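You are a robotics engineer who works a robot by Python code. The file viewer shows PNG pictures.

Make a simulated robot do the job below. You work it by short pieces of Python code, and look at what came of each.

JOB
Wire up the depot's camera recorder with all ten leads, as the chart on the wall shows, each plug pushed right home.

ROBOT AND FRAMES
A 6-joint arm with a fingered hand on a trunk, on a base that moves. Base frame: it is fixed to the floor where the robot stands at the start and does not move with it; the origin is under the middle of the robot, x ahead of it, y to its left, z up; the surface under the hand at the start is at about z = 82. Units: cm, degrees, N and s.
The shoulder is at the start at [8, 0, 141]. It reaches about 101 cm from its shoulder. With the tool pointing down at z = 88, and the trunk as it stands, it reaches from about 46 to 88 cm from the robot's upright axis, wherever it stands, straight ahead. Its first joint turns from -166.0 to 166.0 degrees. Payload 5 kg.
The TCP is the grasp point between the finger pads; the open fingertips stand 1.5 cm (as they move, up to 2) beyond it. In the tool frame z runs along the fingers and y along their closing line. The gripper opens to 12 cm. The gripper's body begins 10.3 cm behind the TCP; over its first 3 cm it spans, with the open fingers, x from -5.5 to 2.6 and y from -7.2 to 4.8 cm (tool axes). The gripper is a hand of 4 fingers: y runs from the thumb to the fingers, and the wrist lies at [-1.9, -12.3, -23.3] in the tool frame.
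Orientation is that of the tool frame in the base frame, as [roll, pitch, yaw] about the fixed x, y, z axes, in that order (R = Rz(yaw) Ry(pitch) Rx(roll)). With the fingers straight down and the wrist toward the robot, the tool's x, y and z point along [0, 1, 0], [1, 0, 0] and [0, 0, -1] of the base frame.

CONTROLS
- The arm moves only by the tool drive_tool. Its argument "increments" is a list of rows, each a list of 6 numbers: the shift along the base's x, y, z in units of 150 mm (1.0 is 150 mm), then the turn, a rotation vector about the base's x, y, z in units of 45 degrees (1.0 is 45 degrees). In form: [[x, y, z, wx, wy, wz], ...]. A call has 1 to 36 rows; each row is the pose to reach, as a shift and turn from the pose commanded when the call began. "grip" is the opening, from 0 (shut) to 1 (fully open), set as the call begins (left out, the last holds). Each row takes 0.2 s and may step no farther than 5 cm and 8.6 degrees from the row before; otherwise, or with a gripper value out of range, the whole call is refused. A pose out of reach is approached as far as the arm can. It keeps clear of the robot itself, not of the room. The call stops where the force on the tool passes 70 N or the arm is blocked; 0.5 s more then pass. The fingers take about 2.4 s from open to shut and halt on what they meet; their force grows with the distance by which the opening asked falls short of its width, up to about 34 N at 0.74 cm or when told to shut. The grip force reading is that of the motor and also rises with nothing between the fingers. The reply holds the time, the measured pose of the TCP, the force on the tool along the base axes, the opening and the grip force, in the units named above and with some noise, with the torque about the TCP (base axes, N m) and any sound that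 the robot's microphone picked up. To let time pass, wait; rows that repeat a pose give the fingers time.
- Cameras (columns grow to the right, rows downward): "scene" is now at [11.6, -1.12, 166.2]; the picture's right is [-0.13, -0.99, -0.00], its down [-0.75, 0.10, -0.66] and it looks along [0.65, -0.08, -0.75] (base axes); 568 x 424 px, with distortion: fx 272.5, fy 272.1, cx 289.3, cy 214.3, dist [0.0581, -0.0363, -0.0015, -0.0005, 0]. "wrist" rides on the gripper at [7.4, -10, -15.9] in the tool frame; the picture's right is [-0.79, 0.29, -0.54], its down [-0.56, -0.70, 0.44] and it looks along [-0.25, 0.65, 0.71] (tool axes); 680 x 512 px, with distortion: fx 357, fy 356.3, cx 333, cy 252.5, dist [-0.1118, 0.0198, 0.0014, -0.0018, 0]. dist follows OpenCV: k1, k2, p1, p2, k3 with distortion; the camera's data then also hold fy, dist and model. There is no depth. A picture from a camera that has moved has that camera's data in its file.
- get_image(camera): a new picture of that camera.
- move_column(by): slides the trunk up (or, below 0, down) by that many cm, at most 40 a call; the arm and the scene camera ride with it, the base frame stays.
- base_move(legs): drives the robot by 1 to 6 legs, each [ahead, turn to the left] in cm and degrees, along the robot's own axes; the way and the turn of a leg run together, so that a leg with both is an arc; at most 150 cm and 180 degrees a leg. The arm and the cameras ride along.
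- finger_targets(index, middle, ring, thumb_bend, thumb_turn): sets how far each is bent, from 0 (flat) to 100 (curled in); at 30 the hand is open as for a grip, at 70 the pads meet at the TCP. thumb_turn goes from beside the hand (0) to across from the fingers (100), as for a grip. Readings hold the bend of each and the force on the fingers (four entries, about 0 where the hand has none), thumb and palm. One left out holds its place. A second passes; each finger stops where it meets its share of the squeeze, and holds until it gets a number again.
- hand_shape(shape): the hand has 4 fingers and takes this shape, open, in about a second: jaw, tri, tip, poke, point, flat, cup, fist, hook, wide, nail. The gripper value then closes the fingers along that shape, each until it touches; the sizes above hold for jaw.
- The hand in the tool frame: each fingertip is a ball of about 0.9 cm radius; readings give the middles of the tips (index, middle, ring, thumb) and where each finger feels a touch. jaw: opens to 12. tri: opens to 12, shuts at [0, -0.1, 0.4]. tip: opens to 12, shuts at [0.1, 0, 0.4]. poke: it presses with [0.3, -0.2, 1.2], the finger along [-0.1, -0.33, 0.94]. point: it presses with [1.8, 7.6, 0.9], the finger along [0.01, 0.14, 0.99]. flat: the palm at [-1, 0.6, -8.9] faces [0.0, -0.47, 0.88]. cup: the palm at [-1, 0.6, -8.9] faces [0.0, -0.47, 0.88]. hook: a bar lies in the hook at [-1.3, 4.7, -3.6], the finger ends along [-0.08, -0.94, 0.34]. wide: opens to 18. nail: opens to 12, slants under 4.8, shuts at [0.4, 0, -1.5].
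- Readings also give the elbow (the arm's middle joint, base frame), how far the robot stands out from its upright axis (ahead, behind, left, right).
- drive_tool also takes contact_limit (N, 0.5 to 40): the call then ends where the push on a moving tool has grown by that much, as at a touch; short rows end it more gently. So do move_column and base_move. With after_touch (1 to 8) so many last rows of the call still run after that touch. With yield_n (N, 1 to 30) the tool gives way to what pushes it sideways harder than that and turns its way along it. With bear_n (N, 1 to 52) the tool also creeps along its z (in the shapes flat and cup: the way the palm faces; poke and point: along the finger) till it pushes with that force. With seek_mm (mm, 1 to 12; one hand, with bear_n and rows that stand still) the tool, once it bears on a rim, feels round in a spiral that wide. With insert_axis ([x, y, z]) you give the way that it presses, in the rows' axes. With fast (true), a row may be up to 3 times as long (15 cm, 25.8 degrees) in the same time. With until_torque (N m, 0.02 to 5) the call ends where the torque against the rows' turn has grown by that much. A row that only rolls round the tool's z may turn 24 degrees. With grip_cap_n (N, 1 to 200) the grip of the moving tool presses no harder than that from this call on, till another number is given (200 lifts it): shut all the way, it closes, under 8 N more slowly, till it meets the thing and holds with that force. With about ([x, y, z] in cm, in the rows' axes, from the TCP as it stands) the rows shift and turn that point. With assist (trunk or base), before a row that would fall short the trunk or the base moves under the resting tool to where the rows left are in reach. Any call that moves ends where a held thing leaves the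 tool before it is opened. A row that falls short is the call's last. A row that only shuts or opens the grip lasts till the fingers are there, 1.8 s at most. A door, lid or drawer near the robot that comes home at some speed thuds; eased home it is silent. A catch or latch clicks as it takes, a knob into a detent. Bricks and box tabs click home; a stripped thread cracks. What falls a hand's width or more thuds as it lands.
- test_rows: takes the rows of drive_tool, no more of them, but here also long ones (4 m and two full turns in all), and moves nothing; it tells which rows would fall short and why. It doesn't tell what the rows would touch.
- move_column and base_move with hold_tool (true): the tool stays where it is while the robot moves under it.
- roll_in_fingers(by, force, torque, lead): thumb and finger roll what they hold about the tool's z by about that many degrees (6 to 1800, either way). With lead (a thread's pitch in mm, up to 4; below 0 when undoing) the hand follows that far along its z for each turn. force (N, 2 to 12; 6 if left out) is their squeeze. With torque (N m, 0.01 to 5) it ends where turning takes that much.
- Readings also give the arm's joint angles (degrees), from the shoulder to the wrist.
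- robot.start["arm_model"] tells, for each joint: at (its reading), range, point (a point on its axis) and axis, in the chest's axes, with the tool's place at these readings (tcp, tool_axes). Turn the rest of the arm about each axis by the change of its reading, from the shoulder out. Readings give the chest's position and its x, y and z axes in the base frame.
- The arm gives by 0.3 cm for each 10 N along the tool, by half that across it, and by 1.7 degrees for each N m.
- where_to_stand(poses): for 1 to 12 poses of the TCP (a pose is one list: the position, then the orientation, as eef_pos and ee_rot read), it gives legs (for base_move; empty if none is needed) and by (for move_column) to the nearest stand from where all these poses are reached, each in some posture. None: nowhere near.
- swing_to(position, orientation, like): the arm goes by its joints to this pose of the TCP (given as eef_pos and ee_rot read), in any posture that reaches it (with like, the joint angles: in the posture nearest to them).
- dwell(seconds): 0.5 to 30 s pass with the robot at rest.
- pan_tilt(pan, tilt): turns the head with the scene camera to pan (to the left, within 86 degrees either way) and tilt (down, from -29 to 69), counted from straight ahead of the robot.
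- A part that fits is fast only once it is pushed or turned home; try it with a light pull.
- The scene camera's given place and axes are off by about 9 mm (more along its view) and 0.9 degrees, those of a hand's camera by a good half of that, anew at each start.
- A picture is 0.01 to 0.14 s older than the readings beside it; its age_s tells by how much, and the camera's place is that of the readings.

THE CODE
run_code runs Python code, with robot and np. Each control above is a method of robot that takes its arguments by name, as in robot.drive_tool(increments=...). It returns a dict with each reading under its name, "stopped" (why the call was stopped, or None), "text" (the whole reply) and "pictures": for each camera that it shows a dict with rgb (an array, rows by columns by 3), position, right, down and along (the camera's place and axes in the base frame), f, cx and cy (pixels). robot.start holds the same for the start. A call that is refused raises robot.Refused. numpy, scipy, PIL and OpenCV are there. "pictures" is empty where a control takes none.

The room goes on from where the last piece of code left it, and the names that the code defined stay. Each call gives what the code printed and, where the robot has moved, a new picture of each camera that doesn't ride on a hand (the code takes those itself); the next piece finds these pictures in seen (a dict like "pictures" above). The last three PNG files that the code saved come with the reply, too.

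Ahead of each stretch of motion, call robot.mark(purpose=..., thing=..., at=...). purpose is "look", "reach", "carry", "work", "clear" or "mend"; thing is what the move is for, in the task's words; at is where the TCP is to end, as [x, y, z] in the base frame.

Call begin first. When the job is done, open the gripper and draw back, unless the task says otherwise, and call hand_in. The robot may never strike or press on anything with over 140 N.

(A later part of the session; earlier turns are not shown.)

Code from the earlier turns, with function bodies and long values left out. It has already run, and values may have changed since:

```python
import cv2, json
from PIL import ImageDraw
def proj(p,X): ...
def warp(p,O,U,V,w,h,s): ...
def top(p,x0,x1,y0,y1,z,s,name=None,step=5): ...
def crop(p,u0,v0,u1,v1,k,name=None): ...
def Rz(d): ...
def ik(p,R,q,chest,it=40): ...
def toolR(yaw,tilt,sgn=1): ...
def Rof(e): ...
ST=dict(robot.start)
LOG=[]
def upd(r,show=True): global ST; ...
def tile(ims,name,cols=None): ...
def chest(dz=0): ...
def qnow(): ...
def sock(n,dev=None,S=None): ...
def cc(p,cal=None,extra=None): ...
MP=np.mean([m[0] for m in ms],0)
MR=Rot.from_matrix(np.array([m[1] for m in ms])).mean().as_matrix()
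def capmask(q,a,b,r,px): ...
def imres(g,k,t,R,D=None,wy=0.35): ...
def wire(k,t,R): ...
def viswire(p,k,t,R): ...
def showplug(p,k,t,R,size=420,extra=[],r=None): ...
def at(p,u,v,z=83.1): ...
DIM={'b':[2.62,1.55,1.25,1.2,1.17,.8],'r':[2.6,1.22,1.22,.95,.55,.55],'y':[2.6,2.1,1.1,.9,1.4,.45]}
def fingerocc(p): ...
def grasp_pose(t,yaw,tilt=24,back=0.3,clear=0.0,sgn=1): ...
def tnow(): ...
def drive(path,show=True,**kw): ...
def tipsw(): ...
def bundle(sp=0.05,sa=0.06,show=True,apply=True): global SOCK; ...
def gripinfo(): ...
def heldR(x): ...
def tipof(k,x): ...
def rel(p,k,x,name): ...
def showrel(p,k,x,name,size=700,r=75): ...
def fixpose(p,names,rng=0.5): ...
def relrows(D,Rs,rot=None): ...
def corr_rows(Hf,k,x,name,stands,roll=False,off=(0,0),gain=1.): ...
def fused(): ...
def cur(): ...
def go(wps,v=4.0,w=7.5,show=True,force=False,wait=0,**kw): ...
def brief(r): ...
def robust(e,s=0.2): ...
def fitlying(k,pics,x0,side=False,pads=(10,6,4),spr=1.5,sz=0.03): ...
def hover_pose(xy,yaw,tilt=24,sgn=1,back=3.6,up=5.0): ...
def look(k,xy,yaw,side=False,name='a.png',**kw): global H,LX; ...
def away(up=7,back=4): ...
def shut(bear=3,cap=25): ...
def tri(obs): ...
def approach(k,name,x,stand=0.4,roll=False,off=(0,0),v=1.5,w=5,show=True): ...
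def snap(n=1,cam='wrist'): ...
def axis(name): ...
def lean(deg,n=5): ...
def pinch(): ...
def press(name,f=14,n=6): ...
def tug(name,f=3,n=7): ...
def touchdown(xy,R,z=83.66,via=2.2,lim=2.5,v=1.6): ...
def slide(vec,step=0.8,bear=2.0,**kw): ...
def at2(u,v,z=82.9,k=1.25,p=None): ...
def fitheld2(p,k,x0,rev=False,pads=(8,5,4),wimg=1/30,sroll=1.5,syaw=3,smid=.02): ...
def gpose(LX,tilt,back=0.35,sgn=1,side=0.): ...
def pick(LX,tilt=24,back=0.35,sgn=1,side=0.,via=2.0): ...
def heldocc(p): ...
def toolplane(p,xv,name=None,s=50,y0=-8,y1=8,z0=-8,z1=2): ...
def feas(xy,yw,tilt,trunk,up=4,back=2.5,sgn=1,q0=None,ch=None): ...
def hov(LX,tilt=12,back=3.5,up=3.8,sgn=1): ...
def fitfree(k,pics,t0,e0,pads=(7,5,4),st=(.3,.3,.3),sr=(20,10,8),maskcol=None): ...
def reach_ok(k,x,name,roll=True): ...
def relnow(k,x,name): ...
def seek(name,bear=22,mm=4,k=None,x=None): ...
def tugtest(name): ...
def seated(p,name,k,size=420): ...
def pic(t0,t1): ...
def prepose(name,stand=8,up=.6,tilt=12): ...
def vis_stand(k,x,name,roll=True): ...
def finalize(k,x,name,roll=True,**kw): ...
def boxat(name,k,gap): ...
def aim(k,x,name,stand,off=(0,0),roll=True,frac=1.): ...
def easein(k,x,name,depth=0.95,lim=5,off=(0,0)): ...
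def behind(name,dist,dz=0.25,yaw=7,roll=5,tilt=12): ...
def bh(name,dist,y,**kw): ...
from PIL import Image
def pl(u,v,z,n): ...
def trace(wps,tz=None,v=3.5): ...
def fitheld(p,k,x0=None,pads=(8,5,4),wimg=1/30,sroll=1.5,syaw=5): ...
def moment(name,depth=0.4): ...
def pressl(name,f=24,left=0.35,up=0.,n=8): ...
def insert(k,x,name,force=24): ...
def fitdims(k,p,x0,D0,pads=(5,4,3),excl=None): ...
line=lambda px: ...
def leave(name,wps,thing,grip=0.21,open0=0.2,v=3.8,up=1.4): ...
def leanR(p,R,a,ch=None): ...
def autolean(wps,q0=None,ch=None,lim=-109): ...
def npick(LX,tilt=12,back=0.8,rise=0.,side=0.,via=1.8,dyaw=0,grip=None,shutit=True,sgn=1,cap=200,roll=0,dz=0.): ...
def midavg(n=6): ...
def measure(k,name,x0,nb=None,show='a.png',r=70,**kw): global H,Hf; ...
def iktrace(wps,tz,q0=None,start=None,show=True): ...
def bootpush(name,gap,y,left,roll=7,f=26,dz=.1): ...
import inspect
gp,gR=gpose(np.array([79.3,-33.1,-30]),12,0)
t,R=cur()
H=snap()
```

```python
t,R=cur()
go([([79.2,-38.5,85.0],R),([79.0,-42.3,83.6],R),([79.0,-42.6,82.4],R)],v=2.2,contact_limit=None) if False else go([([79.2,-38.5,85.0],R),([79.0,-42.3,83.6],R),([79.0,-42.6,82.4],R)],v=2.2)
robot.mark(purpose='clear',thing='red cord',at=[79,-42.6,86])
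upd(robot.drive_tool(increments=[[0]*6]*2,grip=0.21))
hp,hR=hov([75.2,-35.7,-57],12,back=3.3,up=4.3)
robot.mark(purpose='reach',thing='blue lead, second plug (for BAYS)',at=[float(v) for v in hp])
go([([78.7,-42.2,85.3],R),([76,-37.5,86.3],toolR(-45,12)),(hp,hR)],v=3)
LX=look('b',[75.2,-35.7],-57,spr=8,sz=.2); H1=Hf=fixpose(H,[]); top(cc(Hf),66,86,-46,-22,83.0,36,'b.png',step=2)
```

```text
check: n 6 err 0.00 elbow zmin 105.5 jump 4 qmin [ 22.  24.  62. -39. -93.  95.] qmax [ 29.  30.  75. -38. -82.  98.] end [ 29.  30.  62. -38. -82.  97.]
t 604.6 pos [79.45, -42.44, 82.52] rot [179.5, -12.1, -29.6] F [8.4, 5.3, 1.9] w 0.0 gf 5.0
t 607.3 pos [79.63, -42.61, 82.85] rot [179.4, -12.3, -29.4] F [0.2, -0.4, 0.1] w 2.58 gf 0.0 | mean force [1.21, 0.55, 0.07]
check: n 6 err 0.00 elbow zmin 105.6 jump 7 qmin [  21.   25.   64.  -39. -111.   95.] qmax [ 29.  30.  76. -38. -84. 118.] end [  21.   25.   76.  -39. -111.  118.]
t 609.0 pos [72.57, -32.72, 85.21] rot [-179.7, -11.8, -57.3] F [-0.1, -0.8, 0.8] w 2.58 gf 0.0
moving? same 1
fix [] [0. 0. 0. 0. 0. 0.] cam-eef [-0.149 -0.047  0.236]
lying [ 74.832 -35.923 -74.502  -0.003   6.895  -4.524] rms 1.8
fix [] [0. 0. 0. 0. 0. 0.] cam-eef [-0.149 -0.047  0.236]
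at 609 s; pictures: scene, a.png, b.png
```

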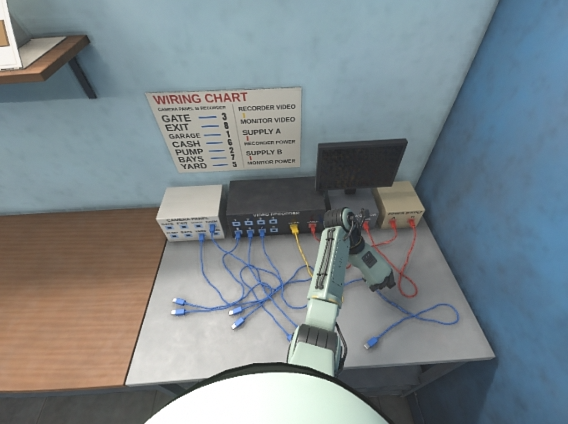

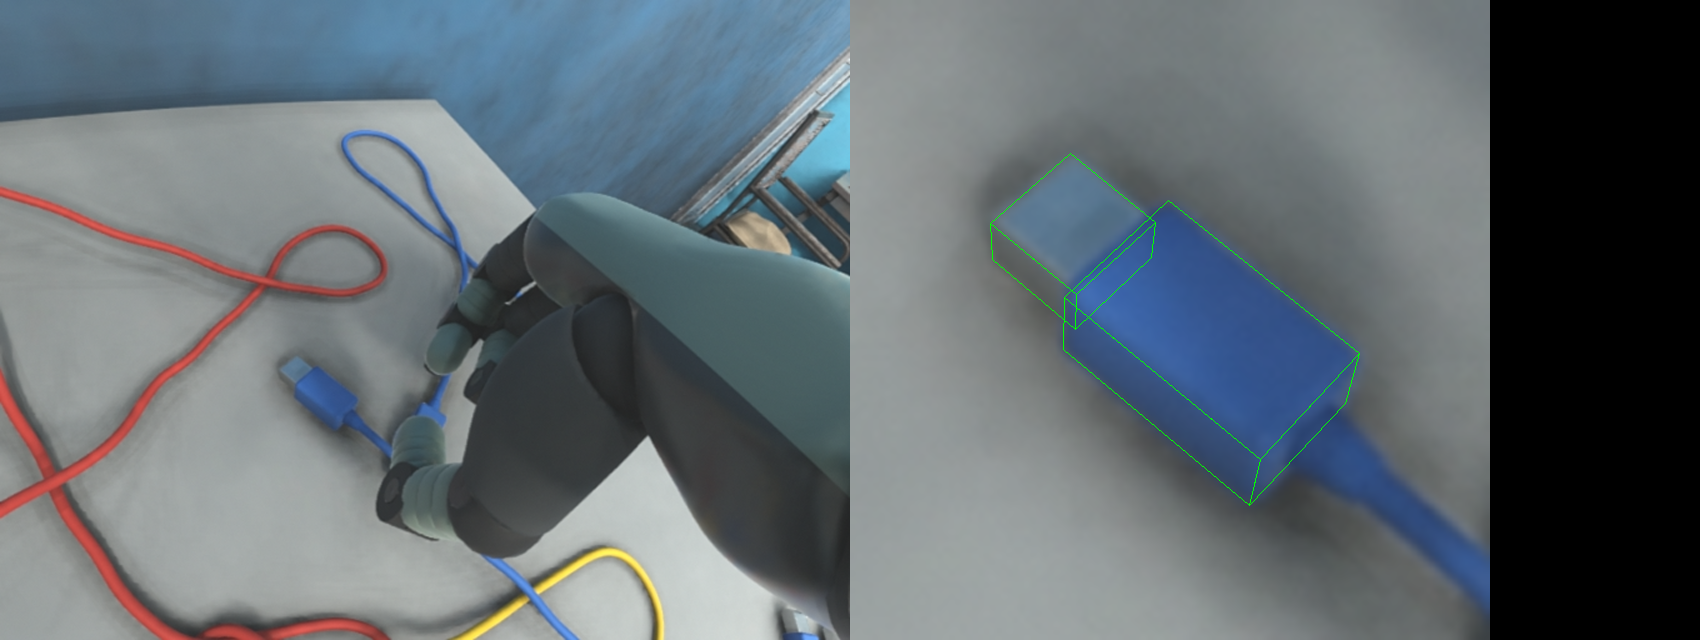

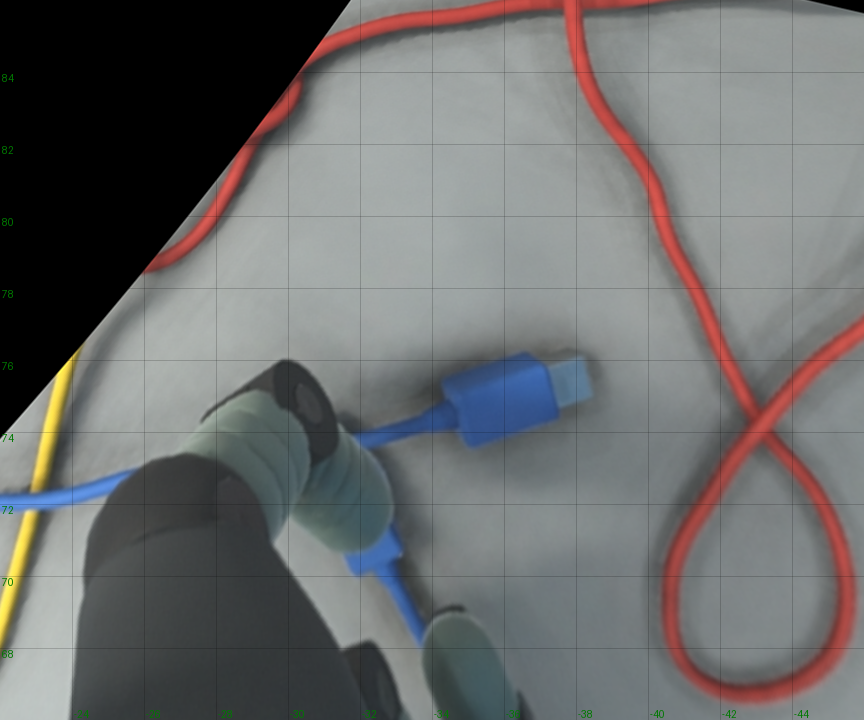

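```python
LX=look('b',LX[:2],LX[2],spr=8,sz=.2)
print(LOG[-3]['text'][:600])
L=LX[:3].copy()
iktrace([(gpose(L,12,.8)[0]+[0,0,1.8],gpose(L,12,.8)[1]),gpose(L,12,.8)],141)
```

```text
fix [] [0. 0. 0. 0. 0. 0.] cam-eef [-0.149 -0.047  0.236]
lying [ 74.831 -35.922 -74.491  -0.006   6.836  -4.427] rms 1.7
time_s: 604.6
eef_pos: [79.45, -42.44, 82.52]
ee_rot: [179.5, -12.1, -29.6]
wrist_force: [8.4, 5.3, 1.9]
ft_torque: [-0.09, 0.08, 0.1]
width: 0.0
grip_force: 5.0
shape: nail
bend: [76.0, 100.0, 100.0, 49.0, 100.0]
finger forces: [0.0, 0.0, 0.0, 0.0, 0.0, 0.0]
fingertips: [[0.58, 0.54, -1.42], [-1.07, -0.32, -6.7], [-3.28, -0.58, -7.57], [0.41, -1.38, -1.59]]
joint angles: [29.1, 30.3, 0.0, 61.4, -38.0, -82.0, 96.7]
elbow: [50.0, -11.94, 107.5]
joints allow a turn about the tool's z of: [40.0, -180.0]
trunk travel left (down, up): [-68.8, 15.2]
robot x, y, heading: [21.05, -0.32, -0.4]
stands o
141 [ 74.6 -35.1  83.4] [  24.   36.   52.  -33. -110.  139.] 0.00 elbow [ 54. -11. 111.]
141 [ 74.6 -35.1  81.6] [  24.   37.   48.  -32. -106.  141.] 0.00 elbow [ 54. -11. 111.]
at 609 s; pictures: a.png
```

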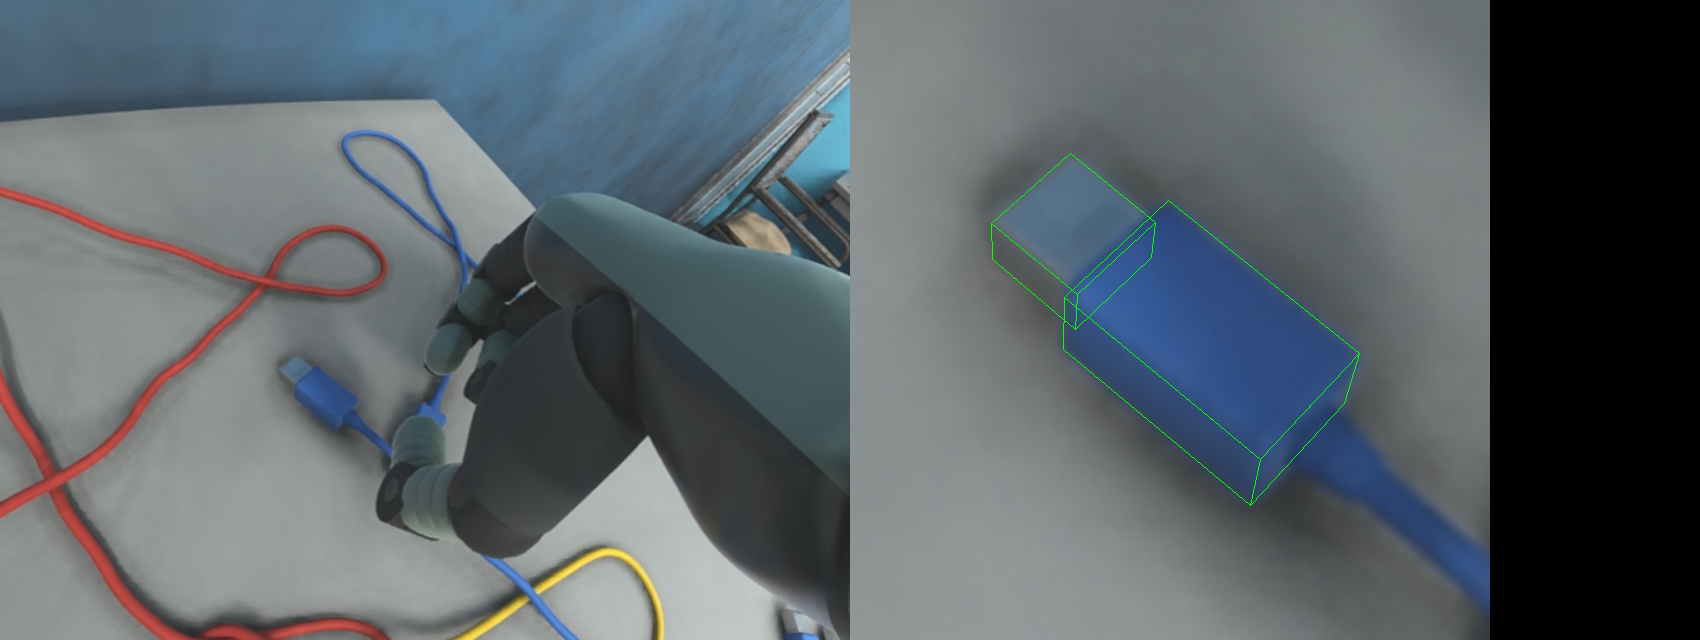

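```python
robot.mark(purpose='reach',thing='blue lead, second plug (for BAYS)',at=[74.6,-35.1,81.6])
print(npick(LX,18,back=0.8,grip=0.21))
H=snap(); H['mid']=midavg(); x,_,cst=fitheld(H,'b',[1.1,-.1,-.85,-12,3,0]); print(x,cst); crop(H,150,150,550,450,2.5,'a.png'); XB=x
```

```text
t 612.8 pos [74.65, -35.02, 81.5] rot [179.8, -18.0, -74.9] F [-0.2, 1.0, -0.1] w 2.58 gf 0.0 | touch [None, None, [-3.72, 2.84, -3.2], None] | STOP stopped in row 10: the force on the tool changed by as much as was asked; the commanded po
off [-0.022  0.149  0.114]
t 615.0 pos [74.68, -35.05, 81.45] rot [179.8, -17.9, -74.9] F [-0.1, 1.2, 2.8] w 0.88 gf 33.8 | mean force [-0.15, 0.85, 2.61] | touch [[0.24, 0.52, -0.9], None, [-3.7, 2.01, -3.31], [-0.13, -0.97, -1.12]]
[0.61, 1.27, -1.39] [0.16, -1.67, -1.78]
plug centre expected in tool [ 1.143  0.079 -0.965]
True
[  0.838  -0.21   -1.104 -21.86   -1.243  -0.171   2.633   1.534   1.238   1.211   1.175   0.8  ] 1.7005847408746098
at 615 s; pictures: scene, a.png
```

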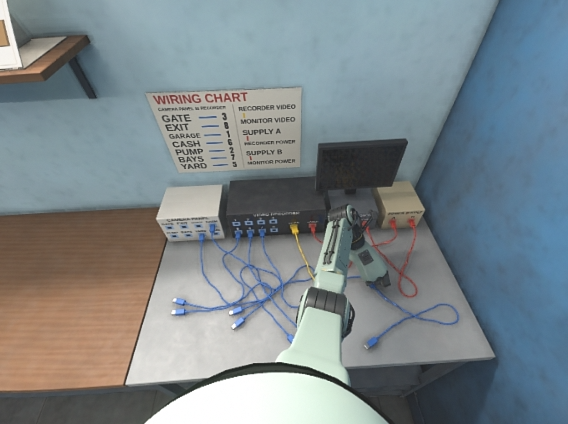

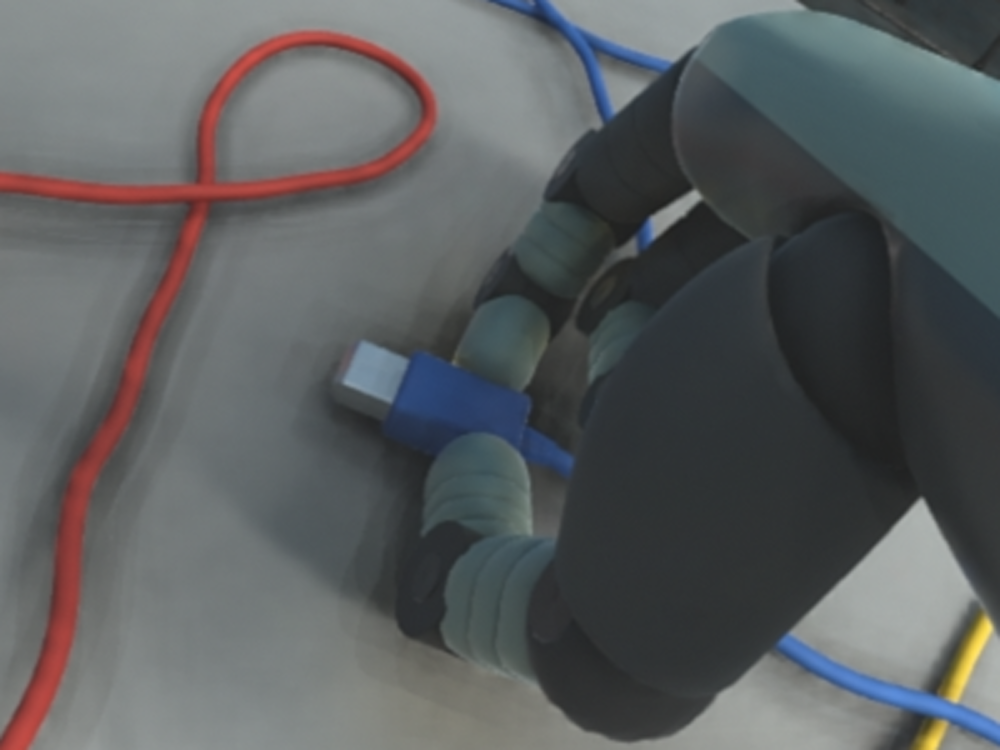

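```python
print(ST['text'])
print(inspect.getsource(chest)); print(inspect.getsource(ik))
for n in ['BAYS','PUMP','EXIT','GARAGE','GATE','1','2','3','8']: print(n,sock(n)[0].round(1))
for tz in (136,141,146):
    iktrace([([75,-20,90],toolR(-35,22)),([80,15,90],toolR(-3,22)),aim('b',XB,'BAYS',7),aim('b',XB,'BAYS',-2)],tz)
```

```text
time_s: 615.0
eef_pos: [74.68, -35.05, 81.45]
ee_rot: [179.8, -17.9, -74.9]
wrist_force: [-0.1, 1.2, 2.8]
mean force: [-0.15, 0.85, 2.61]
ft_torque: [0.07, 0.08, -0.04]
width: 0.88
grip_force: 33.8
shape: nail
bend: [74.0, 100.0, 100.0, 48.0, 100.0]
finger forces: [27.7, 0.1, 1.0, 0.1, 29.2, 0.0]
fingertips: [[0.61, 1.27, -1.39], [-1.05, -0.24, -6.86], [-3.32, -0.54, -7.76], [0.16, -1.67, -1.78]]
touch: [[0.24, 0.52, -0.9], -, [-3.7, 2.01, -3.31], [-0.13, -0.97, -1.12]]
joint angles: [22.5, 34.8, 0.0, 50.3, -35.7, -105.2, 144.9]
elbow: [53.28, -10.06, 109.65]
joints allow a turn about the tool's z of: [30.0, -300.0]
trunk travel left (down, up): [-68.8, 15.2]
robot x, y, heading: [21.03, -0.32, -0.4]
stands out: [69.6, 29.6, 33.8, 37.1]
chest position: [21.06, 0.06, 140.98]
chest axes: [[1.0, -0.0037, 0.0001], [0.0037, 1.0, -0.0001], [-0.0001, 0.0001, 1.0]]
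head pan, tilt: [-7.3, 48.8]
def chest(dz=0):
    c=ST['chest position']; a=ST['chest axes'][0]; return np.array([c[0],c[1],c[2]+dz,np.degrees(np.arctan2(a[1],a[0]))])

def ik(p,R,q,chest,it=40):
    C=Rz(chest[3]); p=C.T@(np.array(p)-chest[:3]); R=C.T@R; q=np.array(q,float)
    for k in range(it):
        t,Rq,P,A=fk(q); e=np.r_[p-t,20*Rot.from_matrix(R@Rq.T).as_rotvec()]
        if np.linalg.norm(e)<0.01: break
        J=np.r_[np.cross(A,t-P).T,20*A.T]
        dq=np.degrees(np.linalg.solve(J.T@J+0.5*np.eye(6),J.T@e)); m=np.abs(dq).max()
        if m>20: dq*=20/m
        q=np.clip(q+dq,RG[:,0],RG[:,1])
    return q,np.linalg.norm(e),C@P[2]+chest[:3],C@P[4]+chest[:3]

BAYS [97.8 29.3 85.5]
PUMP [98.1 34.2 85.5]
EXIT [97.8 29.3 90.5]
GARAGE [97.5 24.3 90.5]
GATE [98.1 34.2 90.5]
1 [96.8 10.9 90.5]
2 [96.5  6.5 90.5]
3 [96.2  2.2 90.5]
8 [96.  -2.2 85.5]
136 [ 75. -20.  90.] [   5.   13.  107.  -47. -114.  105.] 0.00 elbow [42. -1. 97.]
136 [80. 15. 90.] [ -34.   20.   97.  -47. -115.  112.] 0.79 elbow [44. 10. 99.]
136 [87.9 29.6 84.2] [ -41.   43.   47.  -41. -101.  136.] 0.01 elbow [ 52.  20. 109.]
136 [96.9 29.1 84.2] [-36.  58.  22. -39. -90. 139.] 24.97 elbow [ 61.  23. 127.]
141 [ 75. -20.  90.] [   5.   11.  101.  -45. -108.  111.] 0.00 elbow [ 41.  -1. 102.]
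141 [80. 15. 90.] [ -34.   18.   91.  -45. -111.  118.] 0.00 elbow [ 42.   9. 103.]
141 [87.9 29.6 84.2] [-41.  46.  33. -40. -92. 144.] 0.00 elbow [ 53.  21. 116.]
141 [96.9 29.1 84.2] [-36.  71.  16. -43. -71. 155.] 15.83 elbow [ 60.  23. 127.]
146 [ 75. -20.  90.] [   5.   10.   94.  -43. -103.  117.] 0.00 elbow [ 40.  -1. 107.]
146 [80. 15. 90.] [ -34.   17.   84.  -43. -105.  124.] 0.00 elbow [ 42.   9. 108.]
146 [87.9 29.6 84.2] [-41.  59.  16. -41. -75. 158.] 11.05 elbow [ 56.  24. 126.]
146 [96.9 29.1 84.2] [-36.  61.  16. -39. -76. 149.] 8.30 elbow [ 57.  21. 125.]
at 615 s; pictures: none, as the robot has not moved
```

```python
def ikat(p,R,ch,q0=None):
    best=None
    d=np.degrees(np.arctan2(p[1]-ch[1],p[0]-ch[0]))-ch[3]; yaw=np.degrees(np.arctan2(R[1,0],R[0,0]))-ch[3]
    q=np.array([-d-12,30,70,-30,-95,np.clip(100-(yaw-d),-150,160)]) if q0 is None else q0
    q,e,el,_=ik(np.array(p,float),R,q,np.array(ch,float),150); return q,e,el
xs=[1.1,-.1,-.85,-12,3,0]+DIM['b']
tg={'BAYS22':aim('b',XB,'BAYS',-2)}
for n in ['PUMP','EXIT','GARAGE','GATE','1','2','3','8']: tg[n]=aim('b',np.array(xs),n,-2); tg[n+'pre']=aim('b',np.array(xs),n,7)
for nm,L in {'B6a':[72,-31.8,25],'B6b':[54.2,-26.7,112],'B2a':[73.7,29.5,70],'B2b':[70.2,29.3,90],'B3a':[68.2,11.5,97],'B3b':[64.5,11,118],'B4a':[57,-4.3,212]}.items(): tg[nm]=gpose(np.array(L,float),12,.8)
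for ch in ([21,22,136,0],[21,18,136,0],[21,14,134,8]):
    print(ch)
    for n,(p,R) in tg.items():
        q,e,el=ikat(p,R,ch); print('  ',n,q.round(0),'%.2f'%e,el.round(0))
print([ (l['time_s'],l['robot x, y, heading']) for i,l in enumerate(LOG) if i and 'robot x, y, heading' in l and 'robot x, y, heading' in LOG[i-1] and np.abs(np.array(l['robot x, y, heading'])-LOG[i-1]['robot x, y, heading']).max()>1])
```

```text
[21, 22, 136, 0]
   BAYS22 [-19.  36.  60. -42. -91. 116.] 0.00 [ 55.  31. 105.]
   PUMP [-22.  50.  37. -38. -95. 122.] 0.00 [ 60.  35. 113.]
   PUMPpre [ -26.   33.   69.  -39. -109.  115.] 0.00 [ 52.  33. 104.]
   EXIT [ -18.   44.   56.  -39. -104.  110.] 0.00 [ 59.  32. 109.]
   EXITpre [ -21.   30.   81.  -42. -114.  105.] 0.00 [ 51.  31. 103.]
   GARAGE [ -14.   41.   62.  -40. -103.  105.] 0.00 [ 58.  29. 108.]
   GARAGEpre [ -17.   28.   86.  -42. -113.  100.] 0.00 [ 50.  28. 102.]
   GATE [ -22.   48.   48.  -39. -103.  116.] 0.00 [ 60.  34. 112.]
   GATEpre [ -26.   34.   75.  -41. -115.  110.] 0.09 [ 52.  33. 104.]
   1 [ -2.  37.  70. -39. -99.  93.] 0.00 [ 56.  23. 106.]
   1pre [  -3.   24.   93.  -40. -106.   88.] 0.00 [ 49.  23. 100.]
   2 [  2.  36.  71. -38. -97.  90.] 0.00 [ 56.  21. 105.]
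   2pre [   2.   23.   93.  -39. -104.   84.] 0.00 [ 49.  21. 100.]
   3 [  6.  36.  71. -37. -94.  87.] 0.00 [ 56.  19. 105.]
   3pre [   7.   23.   93.  -38. -101.   81.] 0.00 [ 49.  20. 100.]
   8 [ 11.  36.  63. -36. -85.  88.] 0.00 [ 56.  17. 105.]
   8pre [ 12.  22.  86. -36. -92.  82.] 0.00 [ 47.  18. 100.]
   B6a [ 56.  26.  76.   4. -63.  12.] 0.00 [ 41.   4. 101.]
   B6b [  75.   39.   53.   37. -105.  -87.] 0.00 [ 37.  -5. 107.]
   B2a [ -9.  -9. 120.  -8. -74.  32.] 0.00 [27. 22. 95.]
   B2b [  1. -11. 122.  10. -74.   4.] 0.00 [25. 22. 95.]
   B3a [ 35.  -4. 115.  32. -88. -32.] 0.00 [30. 21. 95.]
   B3b [  40.   -0.  112.   39. -102.  -52.] 0.00 [32. 20. 95.]
   B4a [  33.   24.   87.   -7. -115.  172.] 24.25 [ 46.  11. 100.]
[21, 18, 136, 0]
   BAYS22 [-22.  39.  55. -42. -92. 120.] 0.00 [ 55.  29. 107.]
   PUMP [-25.  57.  23. -37. -91. 129.] 0.00 [ 62.  33. 117.]
   PUMPpre [ -29.   36.   63.  -38. -110.  120.] 0.00 [ 53.  31. 105.]
   EXIT [ -21.   47.   51.  -39. -104.  114.] 0.00 [ 59.  30. 111.]
   EXITpre [ -25.   33.   77.  -42. -115.  109.] 0.17 [ 52.  29. 104.]
   GARAGE [ -17.   43.   58.  -40. -104.  109.] 0.00 [ 58.  27. 109.]
   GARAGEpre [ -21.   30.   83.  -42. -114.  104.] 0.00 [ 51.  26. 102.]
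   GATE [ -25.   53.   39.  -38. -102.  121.] 0.00 [ 60.  33. 114.]
   GATEpre [ -29.   37.   70.  -41. -115.  114.] 0.30 [ 53.  31. 106.]
   1 [  -6.   37.   70.  -39. -101.   96.] 0.00 [ 56.  21. 106.]
   1pre [  -7.   24.   92.  -41. -109.   91.] 0.00 [ 49.  20. 100.]
   2 [ -1.  36.  71. -39. -99.  93.] 0.00 [ 56.  19. 105.]
   2pre [  -2.   23.   93.  -40. -106.   87.] 0.00 [ 49.  19. 100.]
   3 [  3.  36.  72. -38. -97.  89.] 0.00 [ 56.  17. 105.]
   3pre [   3.   23.   94.  -39. -104.   84.] 0.00 [ 48.  17. 100.]
   8 [  7.  35.  65. -37. -88.  91.] 0.00 [ 55.  15. 105.]
   8pre [  7.  21.  88. -37. -95.  85.] 0.00 [47. 16. 99.]
   B6a [ 54.  21.  83.   3. -66.  15.] 0.00 [40.  3. 99.]
   B6b [  74.   31.   66.   38. -109.  -82.] 0.00 [ 36.  -6. 103.]
   B2a [-16.  -7. 119. -13. -75.  39.] 0.00 [28. 18. 95.]
   B2b [ -7. -11. 122.   5. -73.  12.] 0.00 [25. 18. 95.]
   B3a [ 29.  -7. 118.  29. -86. -28.] 0.00 [28. 19. 95.]
   B3b [  35.   -4.  115.   38. -100.  -48.] 0.00 [30. 17. 95.]
   B4a [  27.   21.   93.   -6. -115.  172.] 27.50 [45. 10. 99.]
[21, 14, 134, 8]
   BAYS22 [-17.  41.  54. -42. -94. 120.] 0.00 [ 56.  27. 106.]
   PUMP [-19.  63.  16. -36. -89. 133.] 3.59 [ 63.  33. 119.]
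   PUMPpre [ -23.   39.   61.  -38. -112.  121.] 0.00 [ 53.  30. 105.]
   EXIT [ -16.   50.   49.  -39. -106.  116.] 0.00 [ 60.  29. 111.]
   EXITpre [ -20.   36.   76.  -42. -115.  110.] 1.62 [ 53.  28. 103.]
   GARAGE [ -12.   45.   57.  -40. -106.  110.] 0.00 [ 59.  26. 108.]
   GARAGEpre [ -15.   32.   82.  -43. -115.  104.] 1.25 [ 52.  25. 102.]
   GATE [ -19.   57.   35.  -37. -102.  123.] 0.00 [ 61.  32. 115.]
   GATEpre [ -23.   40.   68.  -41. -115.  116.] 1.48 [ 54.  30. 105.]
   1 [  -0.   38.   71.  -40. -104.   97.] 0.00 [ 57.  19. 104.]
   1pre [  -2.   26.   93.  -42. -112.   92.] 0.00 [50. 19. 99.]
   2 [   4.   37.   73.  -40. -102.   93.] 0.00 [ 57.  17. 104.]
   2pre [   3.   25.   95.  -42. -110.   88.] 0.00 [49. 17. 99.]
   3 [   8.   37.   74.  -39. -100.   90.] 0.00 [ 56.  15. 104.]
   3pre [   7.   24.   96.  -40. -108.   84.] 0.00 [49. 15. 98.]
   8 [ 12.  35.  68. -37. -92.  91.] 0.00 [ 55.  13. 103.]
   8pre [ 12.  21.  91. -38. -99.  85.] 0.00 [47. 14. 98.]
   B6a [ 59.  18.  91.   1. -70.  18.] 0.00 [39.  2. 97.]
   B6b [  81.   27.   77.   40. -113.  -78.] 0.00 [ 35.  -6. 100.]
   B2a [-13.  -5. 120. -16. -79.  43.] 0.00 [29. 15. 93.]
   B2b [ -5.  -9. 124.   2. -76.  17.] 0.00 [26. 15. 93.]
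   B3a [ 32.  -8. 123.  27. -87. -22.] 0.00 [27. 16. 93.]
   B3b [  38.   -5.  120.   38. -100.  -43.] 0.00 [29. 15. 93.]
   B4a [  29.   22.  102.   -9. -115.  172.] 33.45 [46.  8. 98.]
[(98.4, [21.05, -0.32, -0.4])]
at 615 s; pictures: none, as the robot has not moved
```

```python
print([l['stands out'] for l in LOG[::40] if 'stands out' in l], robot.start['stands out'])
def basepath(legs,b0,n=8):
    x,y,h=b0; out=[]
    for d,a in legs:
        for i in range(n):
            hm=np.radians(h+a/n/2); x+=d/n*np.cos(hm); y+=d/n*np.sin(hm); h+=a/n; out.append((x,y,h))
    return out
legs=[[-24.5,-40],[-7,40],[7,40.4],[24.5,-40]]
bp=basepath(legs,ST['robot x, y, heading']); print(np.round(bp[7::8],1))
for W,yaw,tilt in [([72,10,92],0,22),([72,10,95],10,22),([70,12,94],15,30),([74,12,92],15,22)]:
  for tz in (141,136):
    R=toolR(yaw,tilt); q=ikat(W,R,[21,0,tz,0])[0]; Q=[];E=[];EL=[]
    for x_,y_,h_ in bp:
        q,e,el,_=ik(W,R,q,np.array([x_,y_,tz,h_]),80); Q.append(q);E.append(e);EL.append(el)
    print(W,yaw,tilt,tz,'err %.2f'%max(E),np.min(Q,0).round(0),np.max(Q,0).round(0),np.min(EL,0).round(0))
```

```text
[[62.4, 29.6, 33.8, 34.7], [69.5, 29.6, 33.8, 33.8], [74.1, 29.6, 33.8, 33.8], [81.5, 29.6, 40.7, 33.8], [74.3, 29.6, 33.8, 60.0], [77.9, 29.6, 33.8, 33.8]] [62.0, 29.6, 33.8, 34.7]
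[[ -1.5   8.1 -40.4]
 [ -7.9  10.4  -0.4]
 [ -1.5  12.8  40. ]
 [ 21.1  21.    0. ]]
[72, 10, 92] 0 22 141 err 0.00 [ -59.   -5.   60.  -47. -113.   87.] [ 36.  38. 123. -37. -86. 110.] [ 28.   5. 100.]
[72, 10, 92] 0 22 136 err 2.21 [ -59.   -1.   67.  -50. -115.   82.] [ 36.  39. 129. -38. -92. 105.] [28.  6. 95.]
[72, 10, 95] 10 22 141 err 0.00 [ -58.   -5.   72.  -46. -111.   75.] [ 38.  35. 129. -32. -85.  98.] [ 26.   4. 100.]
[72, 10, 95] 10 22 136 err 0.79 [ -58.   -1.   77.  -48. -115.   70.] [ 38.  37. 135. -32. -91.  92.] [27.  5. 95.]
[70, 12, 94] 15 30 141 err 0.00 [ -60.  -15.   82.  -46. -102.   78.] [ 37.  26. 133. -27. -78. 105.] [ 21.   1. 100.]
[70, 12, 94] 15 30 136 err 0.00 [ -60.  -12.   88.  -48. -108.   73.] [ 37.  28. 139. -27. -84.  99.] [22.  3. 95.]
[74, 12, 92] 15 22 141 err 0.00 [ -58.   -6.   64.  -43. -104.   75.] [ 37.  37. 124. -30. -78.  99.] [ 27.   4. 100.]
[74, 12, 92] 15 22 136 err 0.00 [ -58.   -2.   70.  -45. -110.   70.] [ 37.  38. 130. -30. -84.  93.] [28.  5. 95.]
at 615 s; pictures: none, as the robot has not moved
```

```python
t,R=cur(); W=(np.array([74,12,94.]),toolR(10,22))
robot.mark(purpose='carry',thing='blue lead, second plug, to BAYS',at=[float(v) for v in aim('b',XB,'BAYS',7)[0]])
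go([(t+[0,.2,1.5],R),([75.5,-32.5,85.5],toolR(-55,20)),([76,-29,88],toolR(-30,22))],v=2.6)
H=snap(); Hf=fixpose(H,[]); tile([crop(H,0,0,680,512,1.25),seated(Hf,'MP','r',420),seated(Hf,'B','r',420)],'a.png')
```

```text
check: n 8 err 0.00 elbow zmin 102.0 jump 9 qmin [  16.   12.   53.  -43. -108.  102.] qmax [ 23.  34.  96. -36. -95. 143.] end [ 16.  12.  96. -41. -95. 102.]
t 617.0 pos [75.97, -29.04, 87.92] rot [179.9, -22.2, -29.9] F [-0.2, -0.5, 0.2] w 0.88 gf 33.8 | touch [[0.49, 0.64, -1.38], None, None, [0.25, -1.02, -1.6]]
fix [] [0. 0. 0. 0. 0. 0.] cam-eef [0.018 0.1   0.116]
MP gap 0.41 [-0.062  0.029 -2.757 -2.32   5.785]
B gap 0.37 [-0.003 -0.004  2.766 -1.081  0.003]
at 617 s; pictures: scene
```

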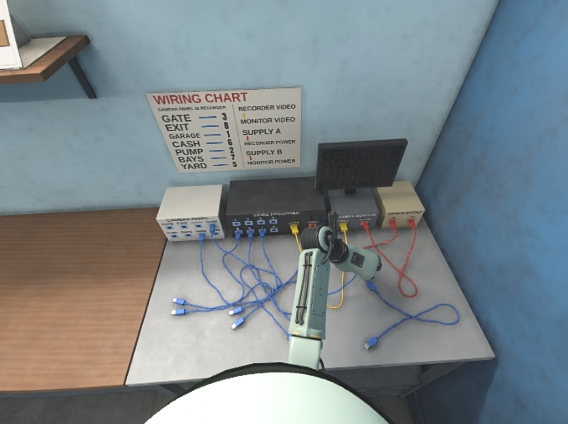

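```python
ims=[seated(Hf,n,'r',450) for n in ('MP','A','B')]
I=Image.new('RGB',(1360,450+768))
for i,m in enumerate(ims): I.paste(m,(i*452,0))
I.paste(crop(H,0,0,680,512,1.5),(0,450)); I.save('a.png')
```

```text
MP gap 0.41 [-0.062  0.029 -2.757 -2.32   5.785]
A gap 0.34 [ 0.001 -0.014  1.201 -2.6   -0.551]
B gap 0.37 [-0.003 -0.004  2.766 -1.081  0.003]
at 617 s; pictures: a.png
```

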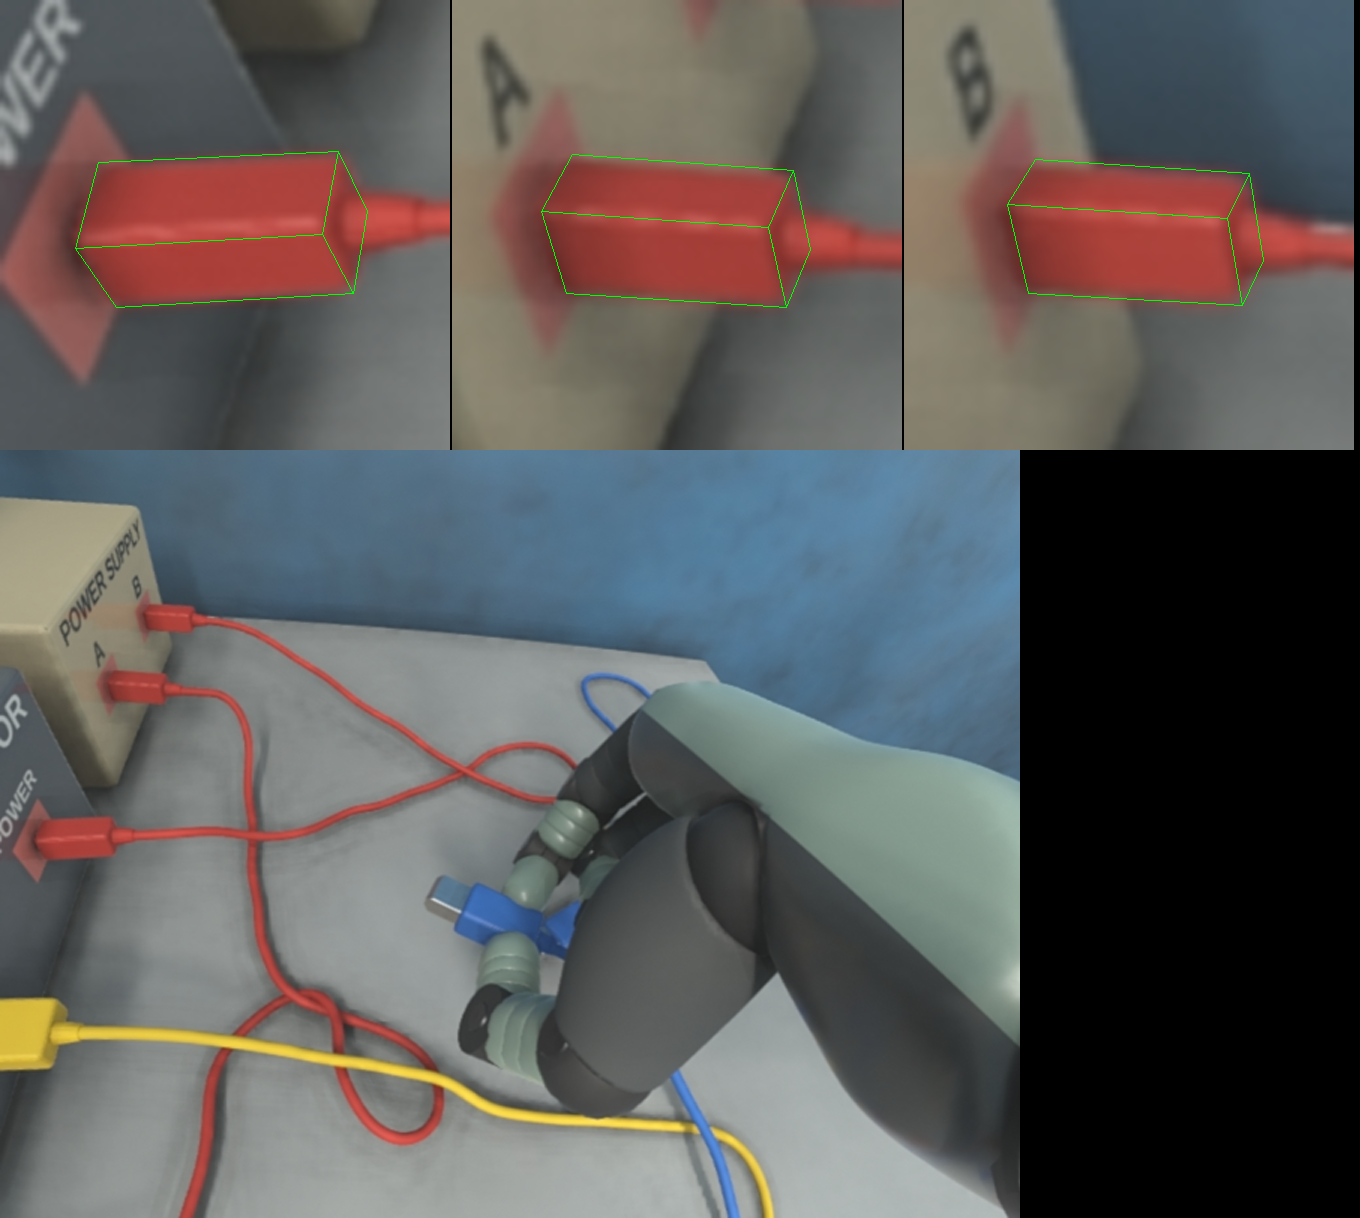

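```python
def sidegap(p,name,k,s=110):
    c,Rs=sock(name); q=cc(p); D=DIM[k]
    # rectify on the plane of the plug's left face
    o=c+Rs@[1.0,D[1]/2,2.0]; im=Image.fromarray(warp(q,o,-Rs[:,0],-Rs[:,2],5,4,s)); d=ImageDraw.Draw(im)
    def P(X):
        r=X-q['position']; n=Rs[:,1]; Y=q['position']+r*((o-q['position'])@n)/(r@n); return ((Y-o)@-Rs[:,0]*s,(Y-o)@-Rs[:,2]*s)
    sq=[P(c+Rs@[0,a*1.35,b*1.115]) for a,b in ((1,1),(1,-1),(-1,-1),(-1,1),(1,1))]; d.line(sq,fill=(0,255,0))
    for g in (0,D[0]): d.line([P(c+Rs@[-g,D[1]/2,D[2]/2]),P(c+Rs@[-g,D[1]/2,-D[2]/2])],fill=(255,255,0))
    return im
tile([sidegap(Hf,n,'r') for n in ('MP','A','B')],'a.png')
```

```text
at 617 s; pictures: a.png
```

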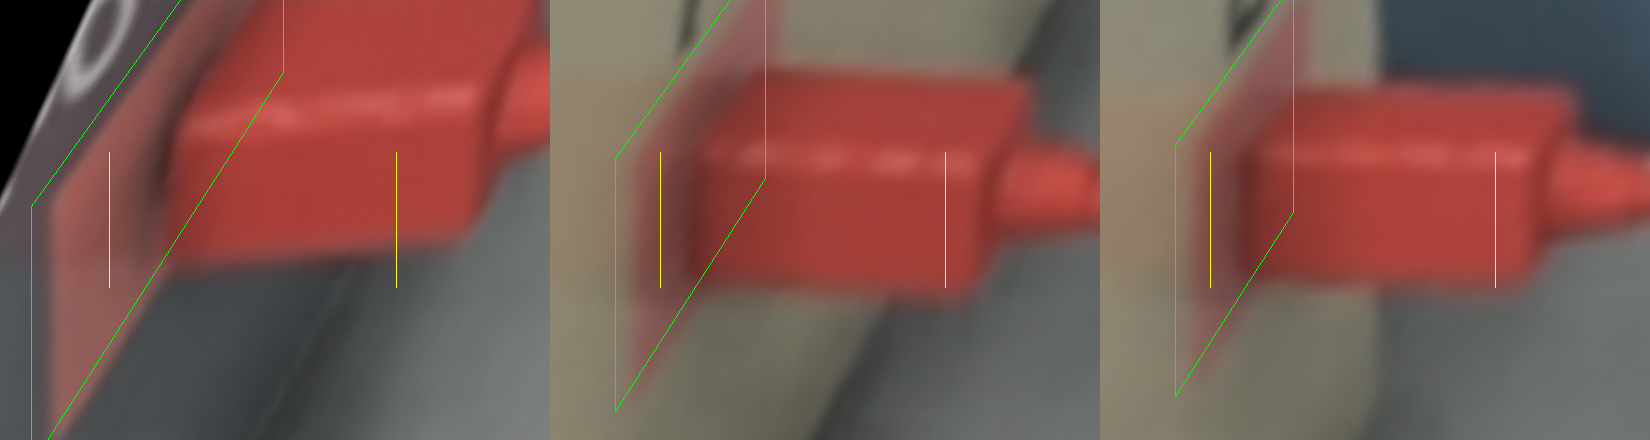

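```python
for l in LOG[-9:]: print(l['time_s'],l['eef_pos'],l['wrist_force'],l.get('heard'))
l=[l for l in LOG if 601.5<l['time_s']<603.5][-1]; t=np.array(l['eef_pos']); R=Rof(l['ee_rot'])
q=dict(Hf); q['position']=t+R@MP; q['right'],q['down'],q['along']=(R@MR).T
c,Rs=sock('MP'); print('square',(proj(cc(q),np.array([c+Rs@[0,a*1.35,b*1.115] for a,b in ((1,1),(-1,1),(1,-1))]))*1.5).round(0).tolist())
for gap,yaw,dy in ((.13,0,0),(.2,4.5,-.1)):
    Rp=Rs@Rz(yaw); f=c+Rs@[-gap,dy,0]
    print(gap,yaw,[(proj(cc(q),np.array([f+Rp@[s,a*.61,b*.61] for s in (0,-2.6)]))*1.5).round(0).tolist() for a,b in ((-1,1),(1,1),(1,-1))])
```

```text
599.0 [79.42, -32.92, 81.84] [-0.7, -0.4, 0.4] None
600.9 [79.43, -32.92, 81.83] [0.6, 0.2, -0.2] None
603.0 [79.27, -33.3, 85.14] [-0.6, 0.2, 0.3] None
604.6 [79.45, -42.44, 82.52] [8.4, 5.3, 1.9] None
607.3 [79.63, -42.61, 82.85] [0.2, -0.4, 0.1] None
609.0 [72.57, -32.72, 85.21] [-0.1, -0.8, 0.8] None
612.8 [74.65, -35.02, 81.5] [-0.2, 1.0, -0.1] None
615.0 [74.68, -35.05, 81.45] [-0.1, 1.2, 2.8] None
617.0 [75.97, -29.04, 87.92] [-0.2, -0.5, 0.2] None
square [[15.0, 418.0], [47.0, 338.0], [40.0, 456.0]]
0.13 0 [[[48.0, 369.0], [144.0, 377.0]], [[35.0, 404.0], [135.0, 412.0]], [[47.0, 426.0], [141.0, 432.0]]]
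0.2 4.5 [[[50.0, 366.0], [147.0, 369.0]], [[41.0, 402.0], [141.0, 403.0]], [[52.0, 423.0], [147.0, 423.0]]]
at 617 s; pictures: none, as the robot has not moved
```

```python
for tz in (141,136,131,126):
    for tilt in (12,25):
        p,R=bh('MP',3.3,0,dz=.1,yaw=0,roll=0,tilt=tilt); q,e,el=ikat(p,R,[21,21,tz,0]); print(tz,tilt,p.round(1),q.round(0),'%.2f'%e,el.round(0))
```

```text
141 12 [ 90.6 -35.9  85. ] [ 38.  62.  16. -31. -42.  74.] 6.77 [ 57.  -1. 120.]
141 25 [ 91.  -35.9  85. ] [ 41.  58.  16. -30. -29.  81.] 3.63 [ 55.  -1. 118.]
136 12 [ 90.6 -35.9  85. ] [ 38.  61.  16. -30. -49.  72.] 6.32 [ 57.  -1. 116.]
136 25 [ 91.  -35.9  85. ] [ 41.  51.  31. -23. -44.  73.] 0.00 [ 55.  -1. 114.]
131 12 [ 90.6 -35.9  85. ] [ 38.  62.  21. -29. -55.  70.] 0.01 [ 59.  -2. 115.]
131 25 [ 91.  -35.9  85. ] [ 41.  49.  44. -20. -54.  67.] 0.00 [ 54.  -1. 107.]
126 12 [ 90.6 -35.9  85. ] [ 38.  59.  36. -26. -66.  63.] 0.00 [ 58.  -2. 108.]
126 25 [ 91.  -35.9  85. ] [ 41.  49.  52. -18. -62.  64.] 0.00 [ 54.  -1. 102.]
at 617 s; pictures: none, as the robot has not moved
```

```python
go([([73,-18,93],toolR(-15,24)),([72,-3,96],toolR(0,25)),(np.array([73,11,95.]),toolR(10,22))],v=3.6)
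H=snap(); Hf=fixpose(H,[]); S=snap(4,'scene'); crop(H,0,0,680,512,1.5,'a.png'); top(cc(S),46,100,-40,45,82.5,12,'b.png')
```

```text
check: n 13 err 0.00 elbow zmin 101.6 jump 7 qmin [ -34.   -2.  100.  -47. -112.   93.] qmax [ 15.  10. 126. -41. -96. 101.] end [ -34.    5.  118.  -46. -112.   99.]
t 620.1 pos [73.16, 11.26, 95.08] rot [-180.0, -22.0, 10.3] F [0.8, -0.3, 0.4] w 0.89 gf 34.2 | touch [[0.53, 0.61, -1.42], None, None, [0.3, -1.0, -1.67]]
moving? same 0
fix [] [0. 0. 0. 0. 0. 0.] cam-eef [ 0.038 -0.256  0.11 ]
at 620 s; pictures: scene, a.png, b.png
```

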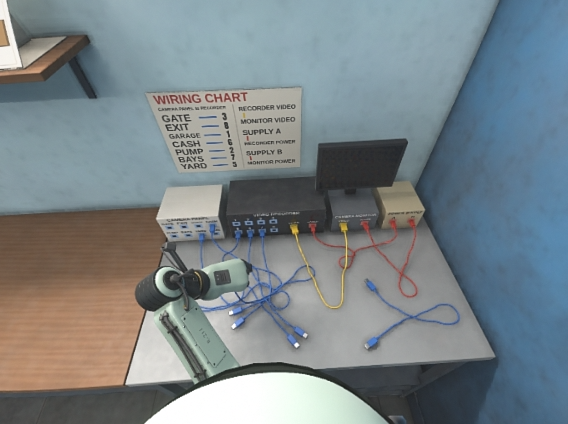

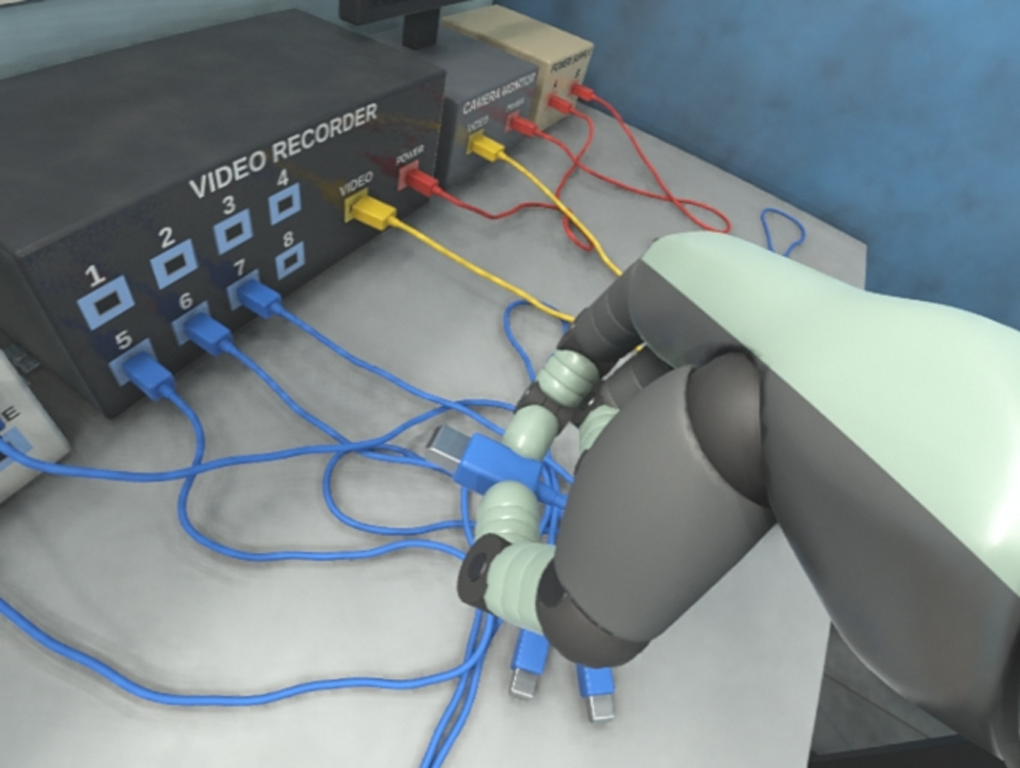

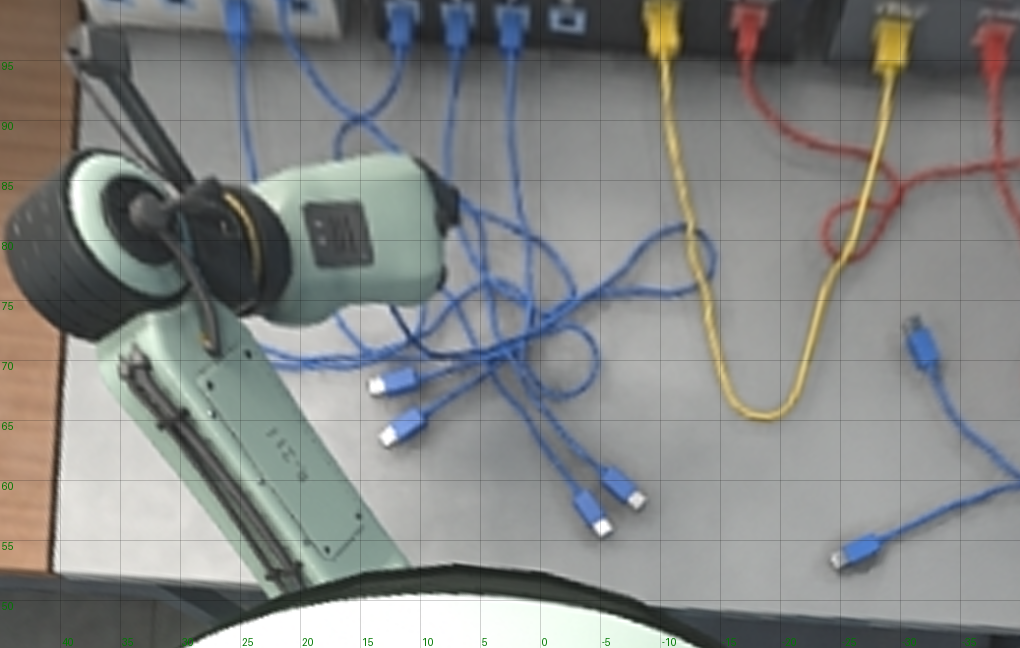

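```python
q=cc(H1); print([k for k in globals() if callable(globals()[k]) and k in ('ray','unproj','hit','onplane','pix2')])
K=np.array([[q['f'],0,q['cx']],[0,q.get('fy',q['f']),q['cy']],[0,0,1]]); dist=np.array(q.get('dist',[0]*5),float)
for uv in ((560,190),(600,200),(640,190),(670,200),(520,165),(675,150)):
    n=cv2.undistortPoints(np.array([[uv]],float),K,dist)[0,0]; d=q['right']*n[0]+q['down']*n[1]+q['along']; print(uv,(q['position']+d*(0-q['position'][2])/d[2]).round(0))
crop(H1,440,0,680,260,4,'a.png')
```

```text
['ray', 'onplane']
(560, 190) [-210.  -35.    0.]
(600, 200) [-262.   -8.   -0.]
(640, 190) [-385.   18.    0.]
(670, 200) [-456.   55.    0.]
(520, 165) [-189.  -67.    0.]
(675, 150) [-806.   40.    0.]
at 620 s; pictures: a.png
```

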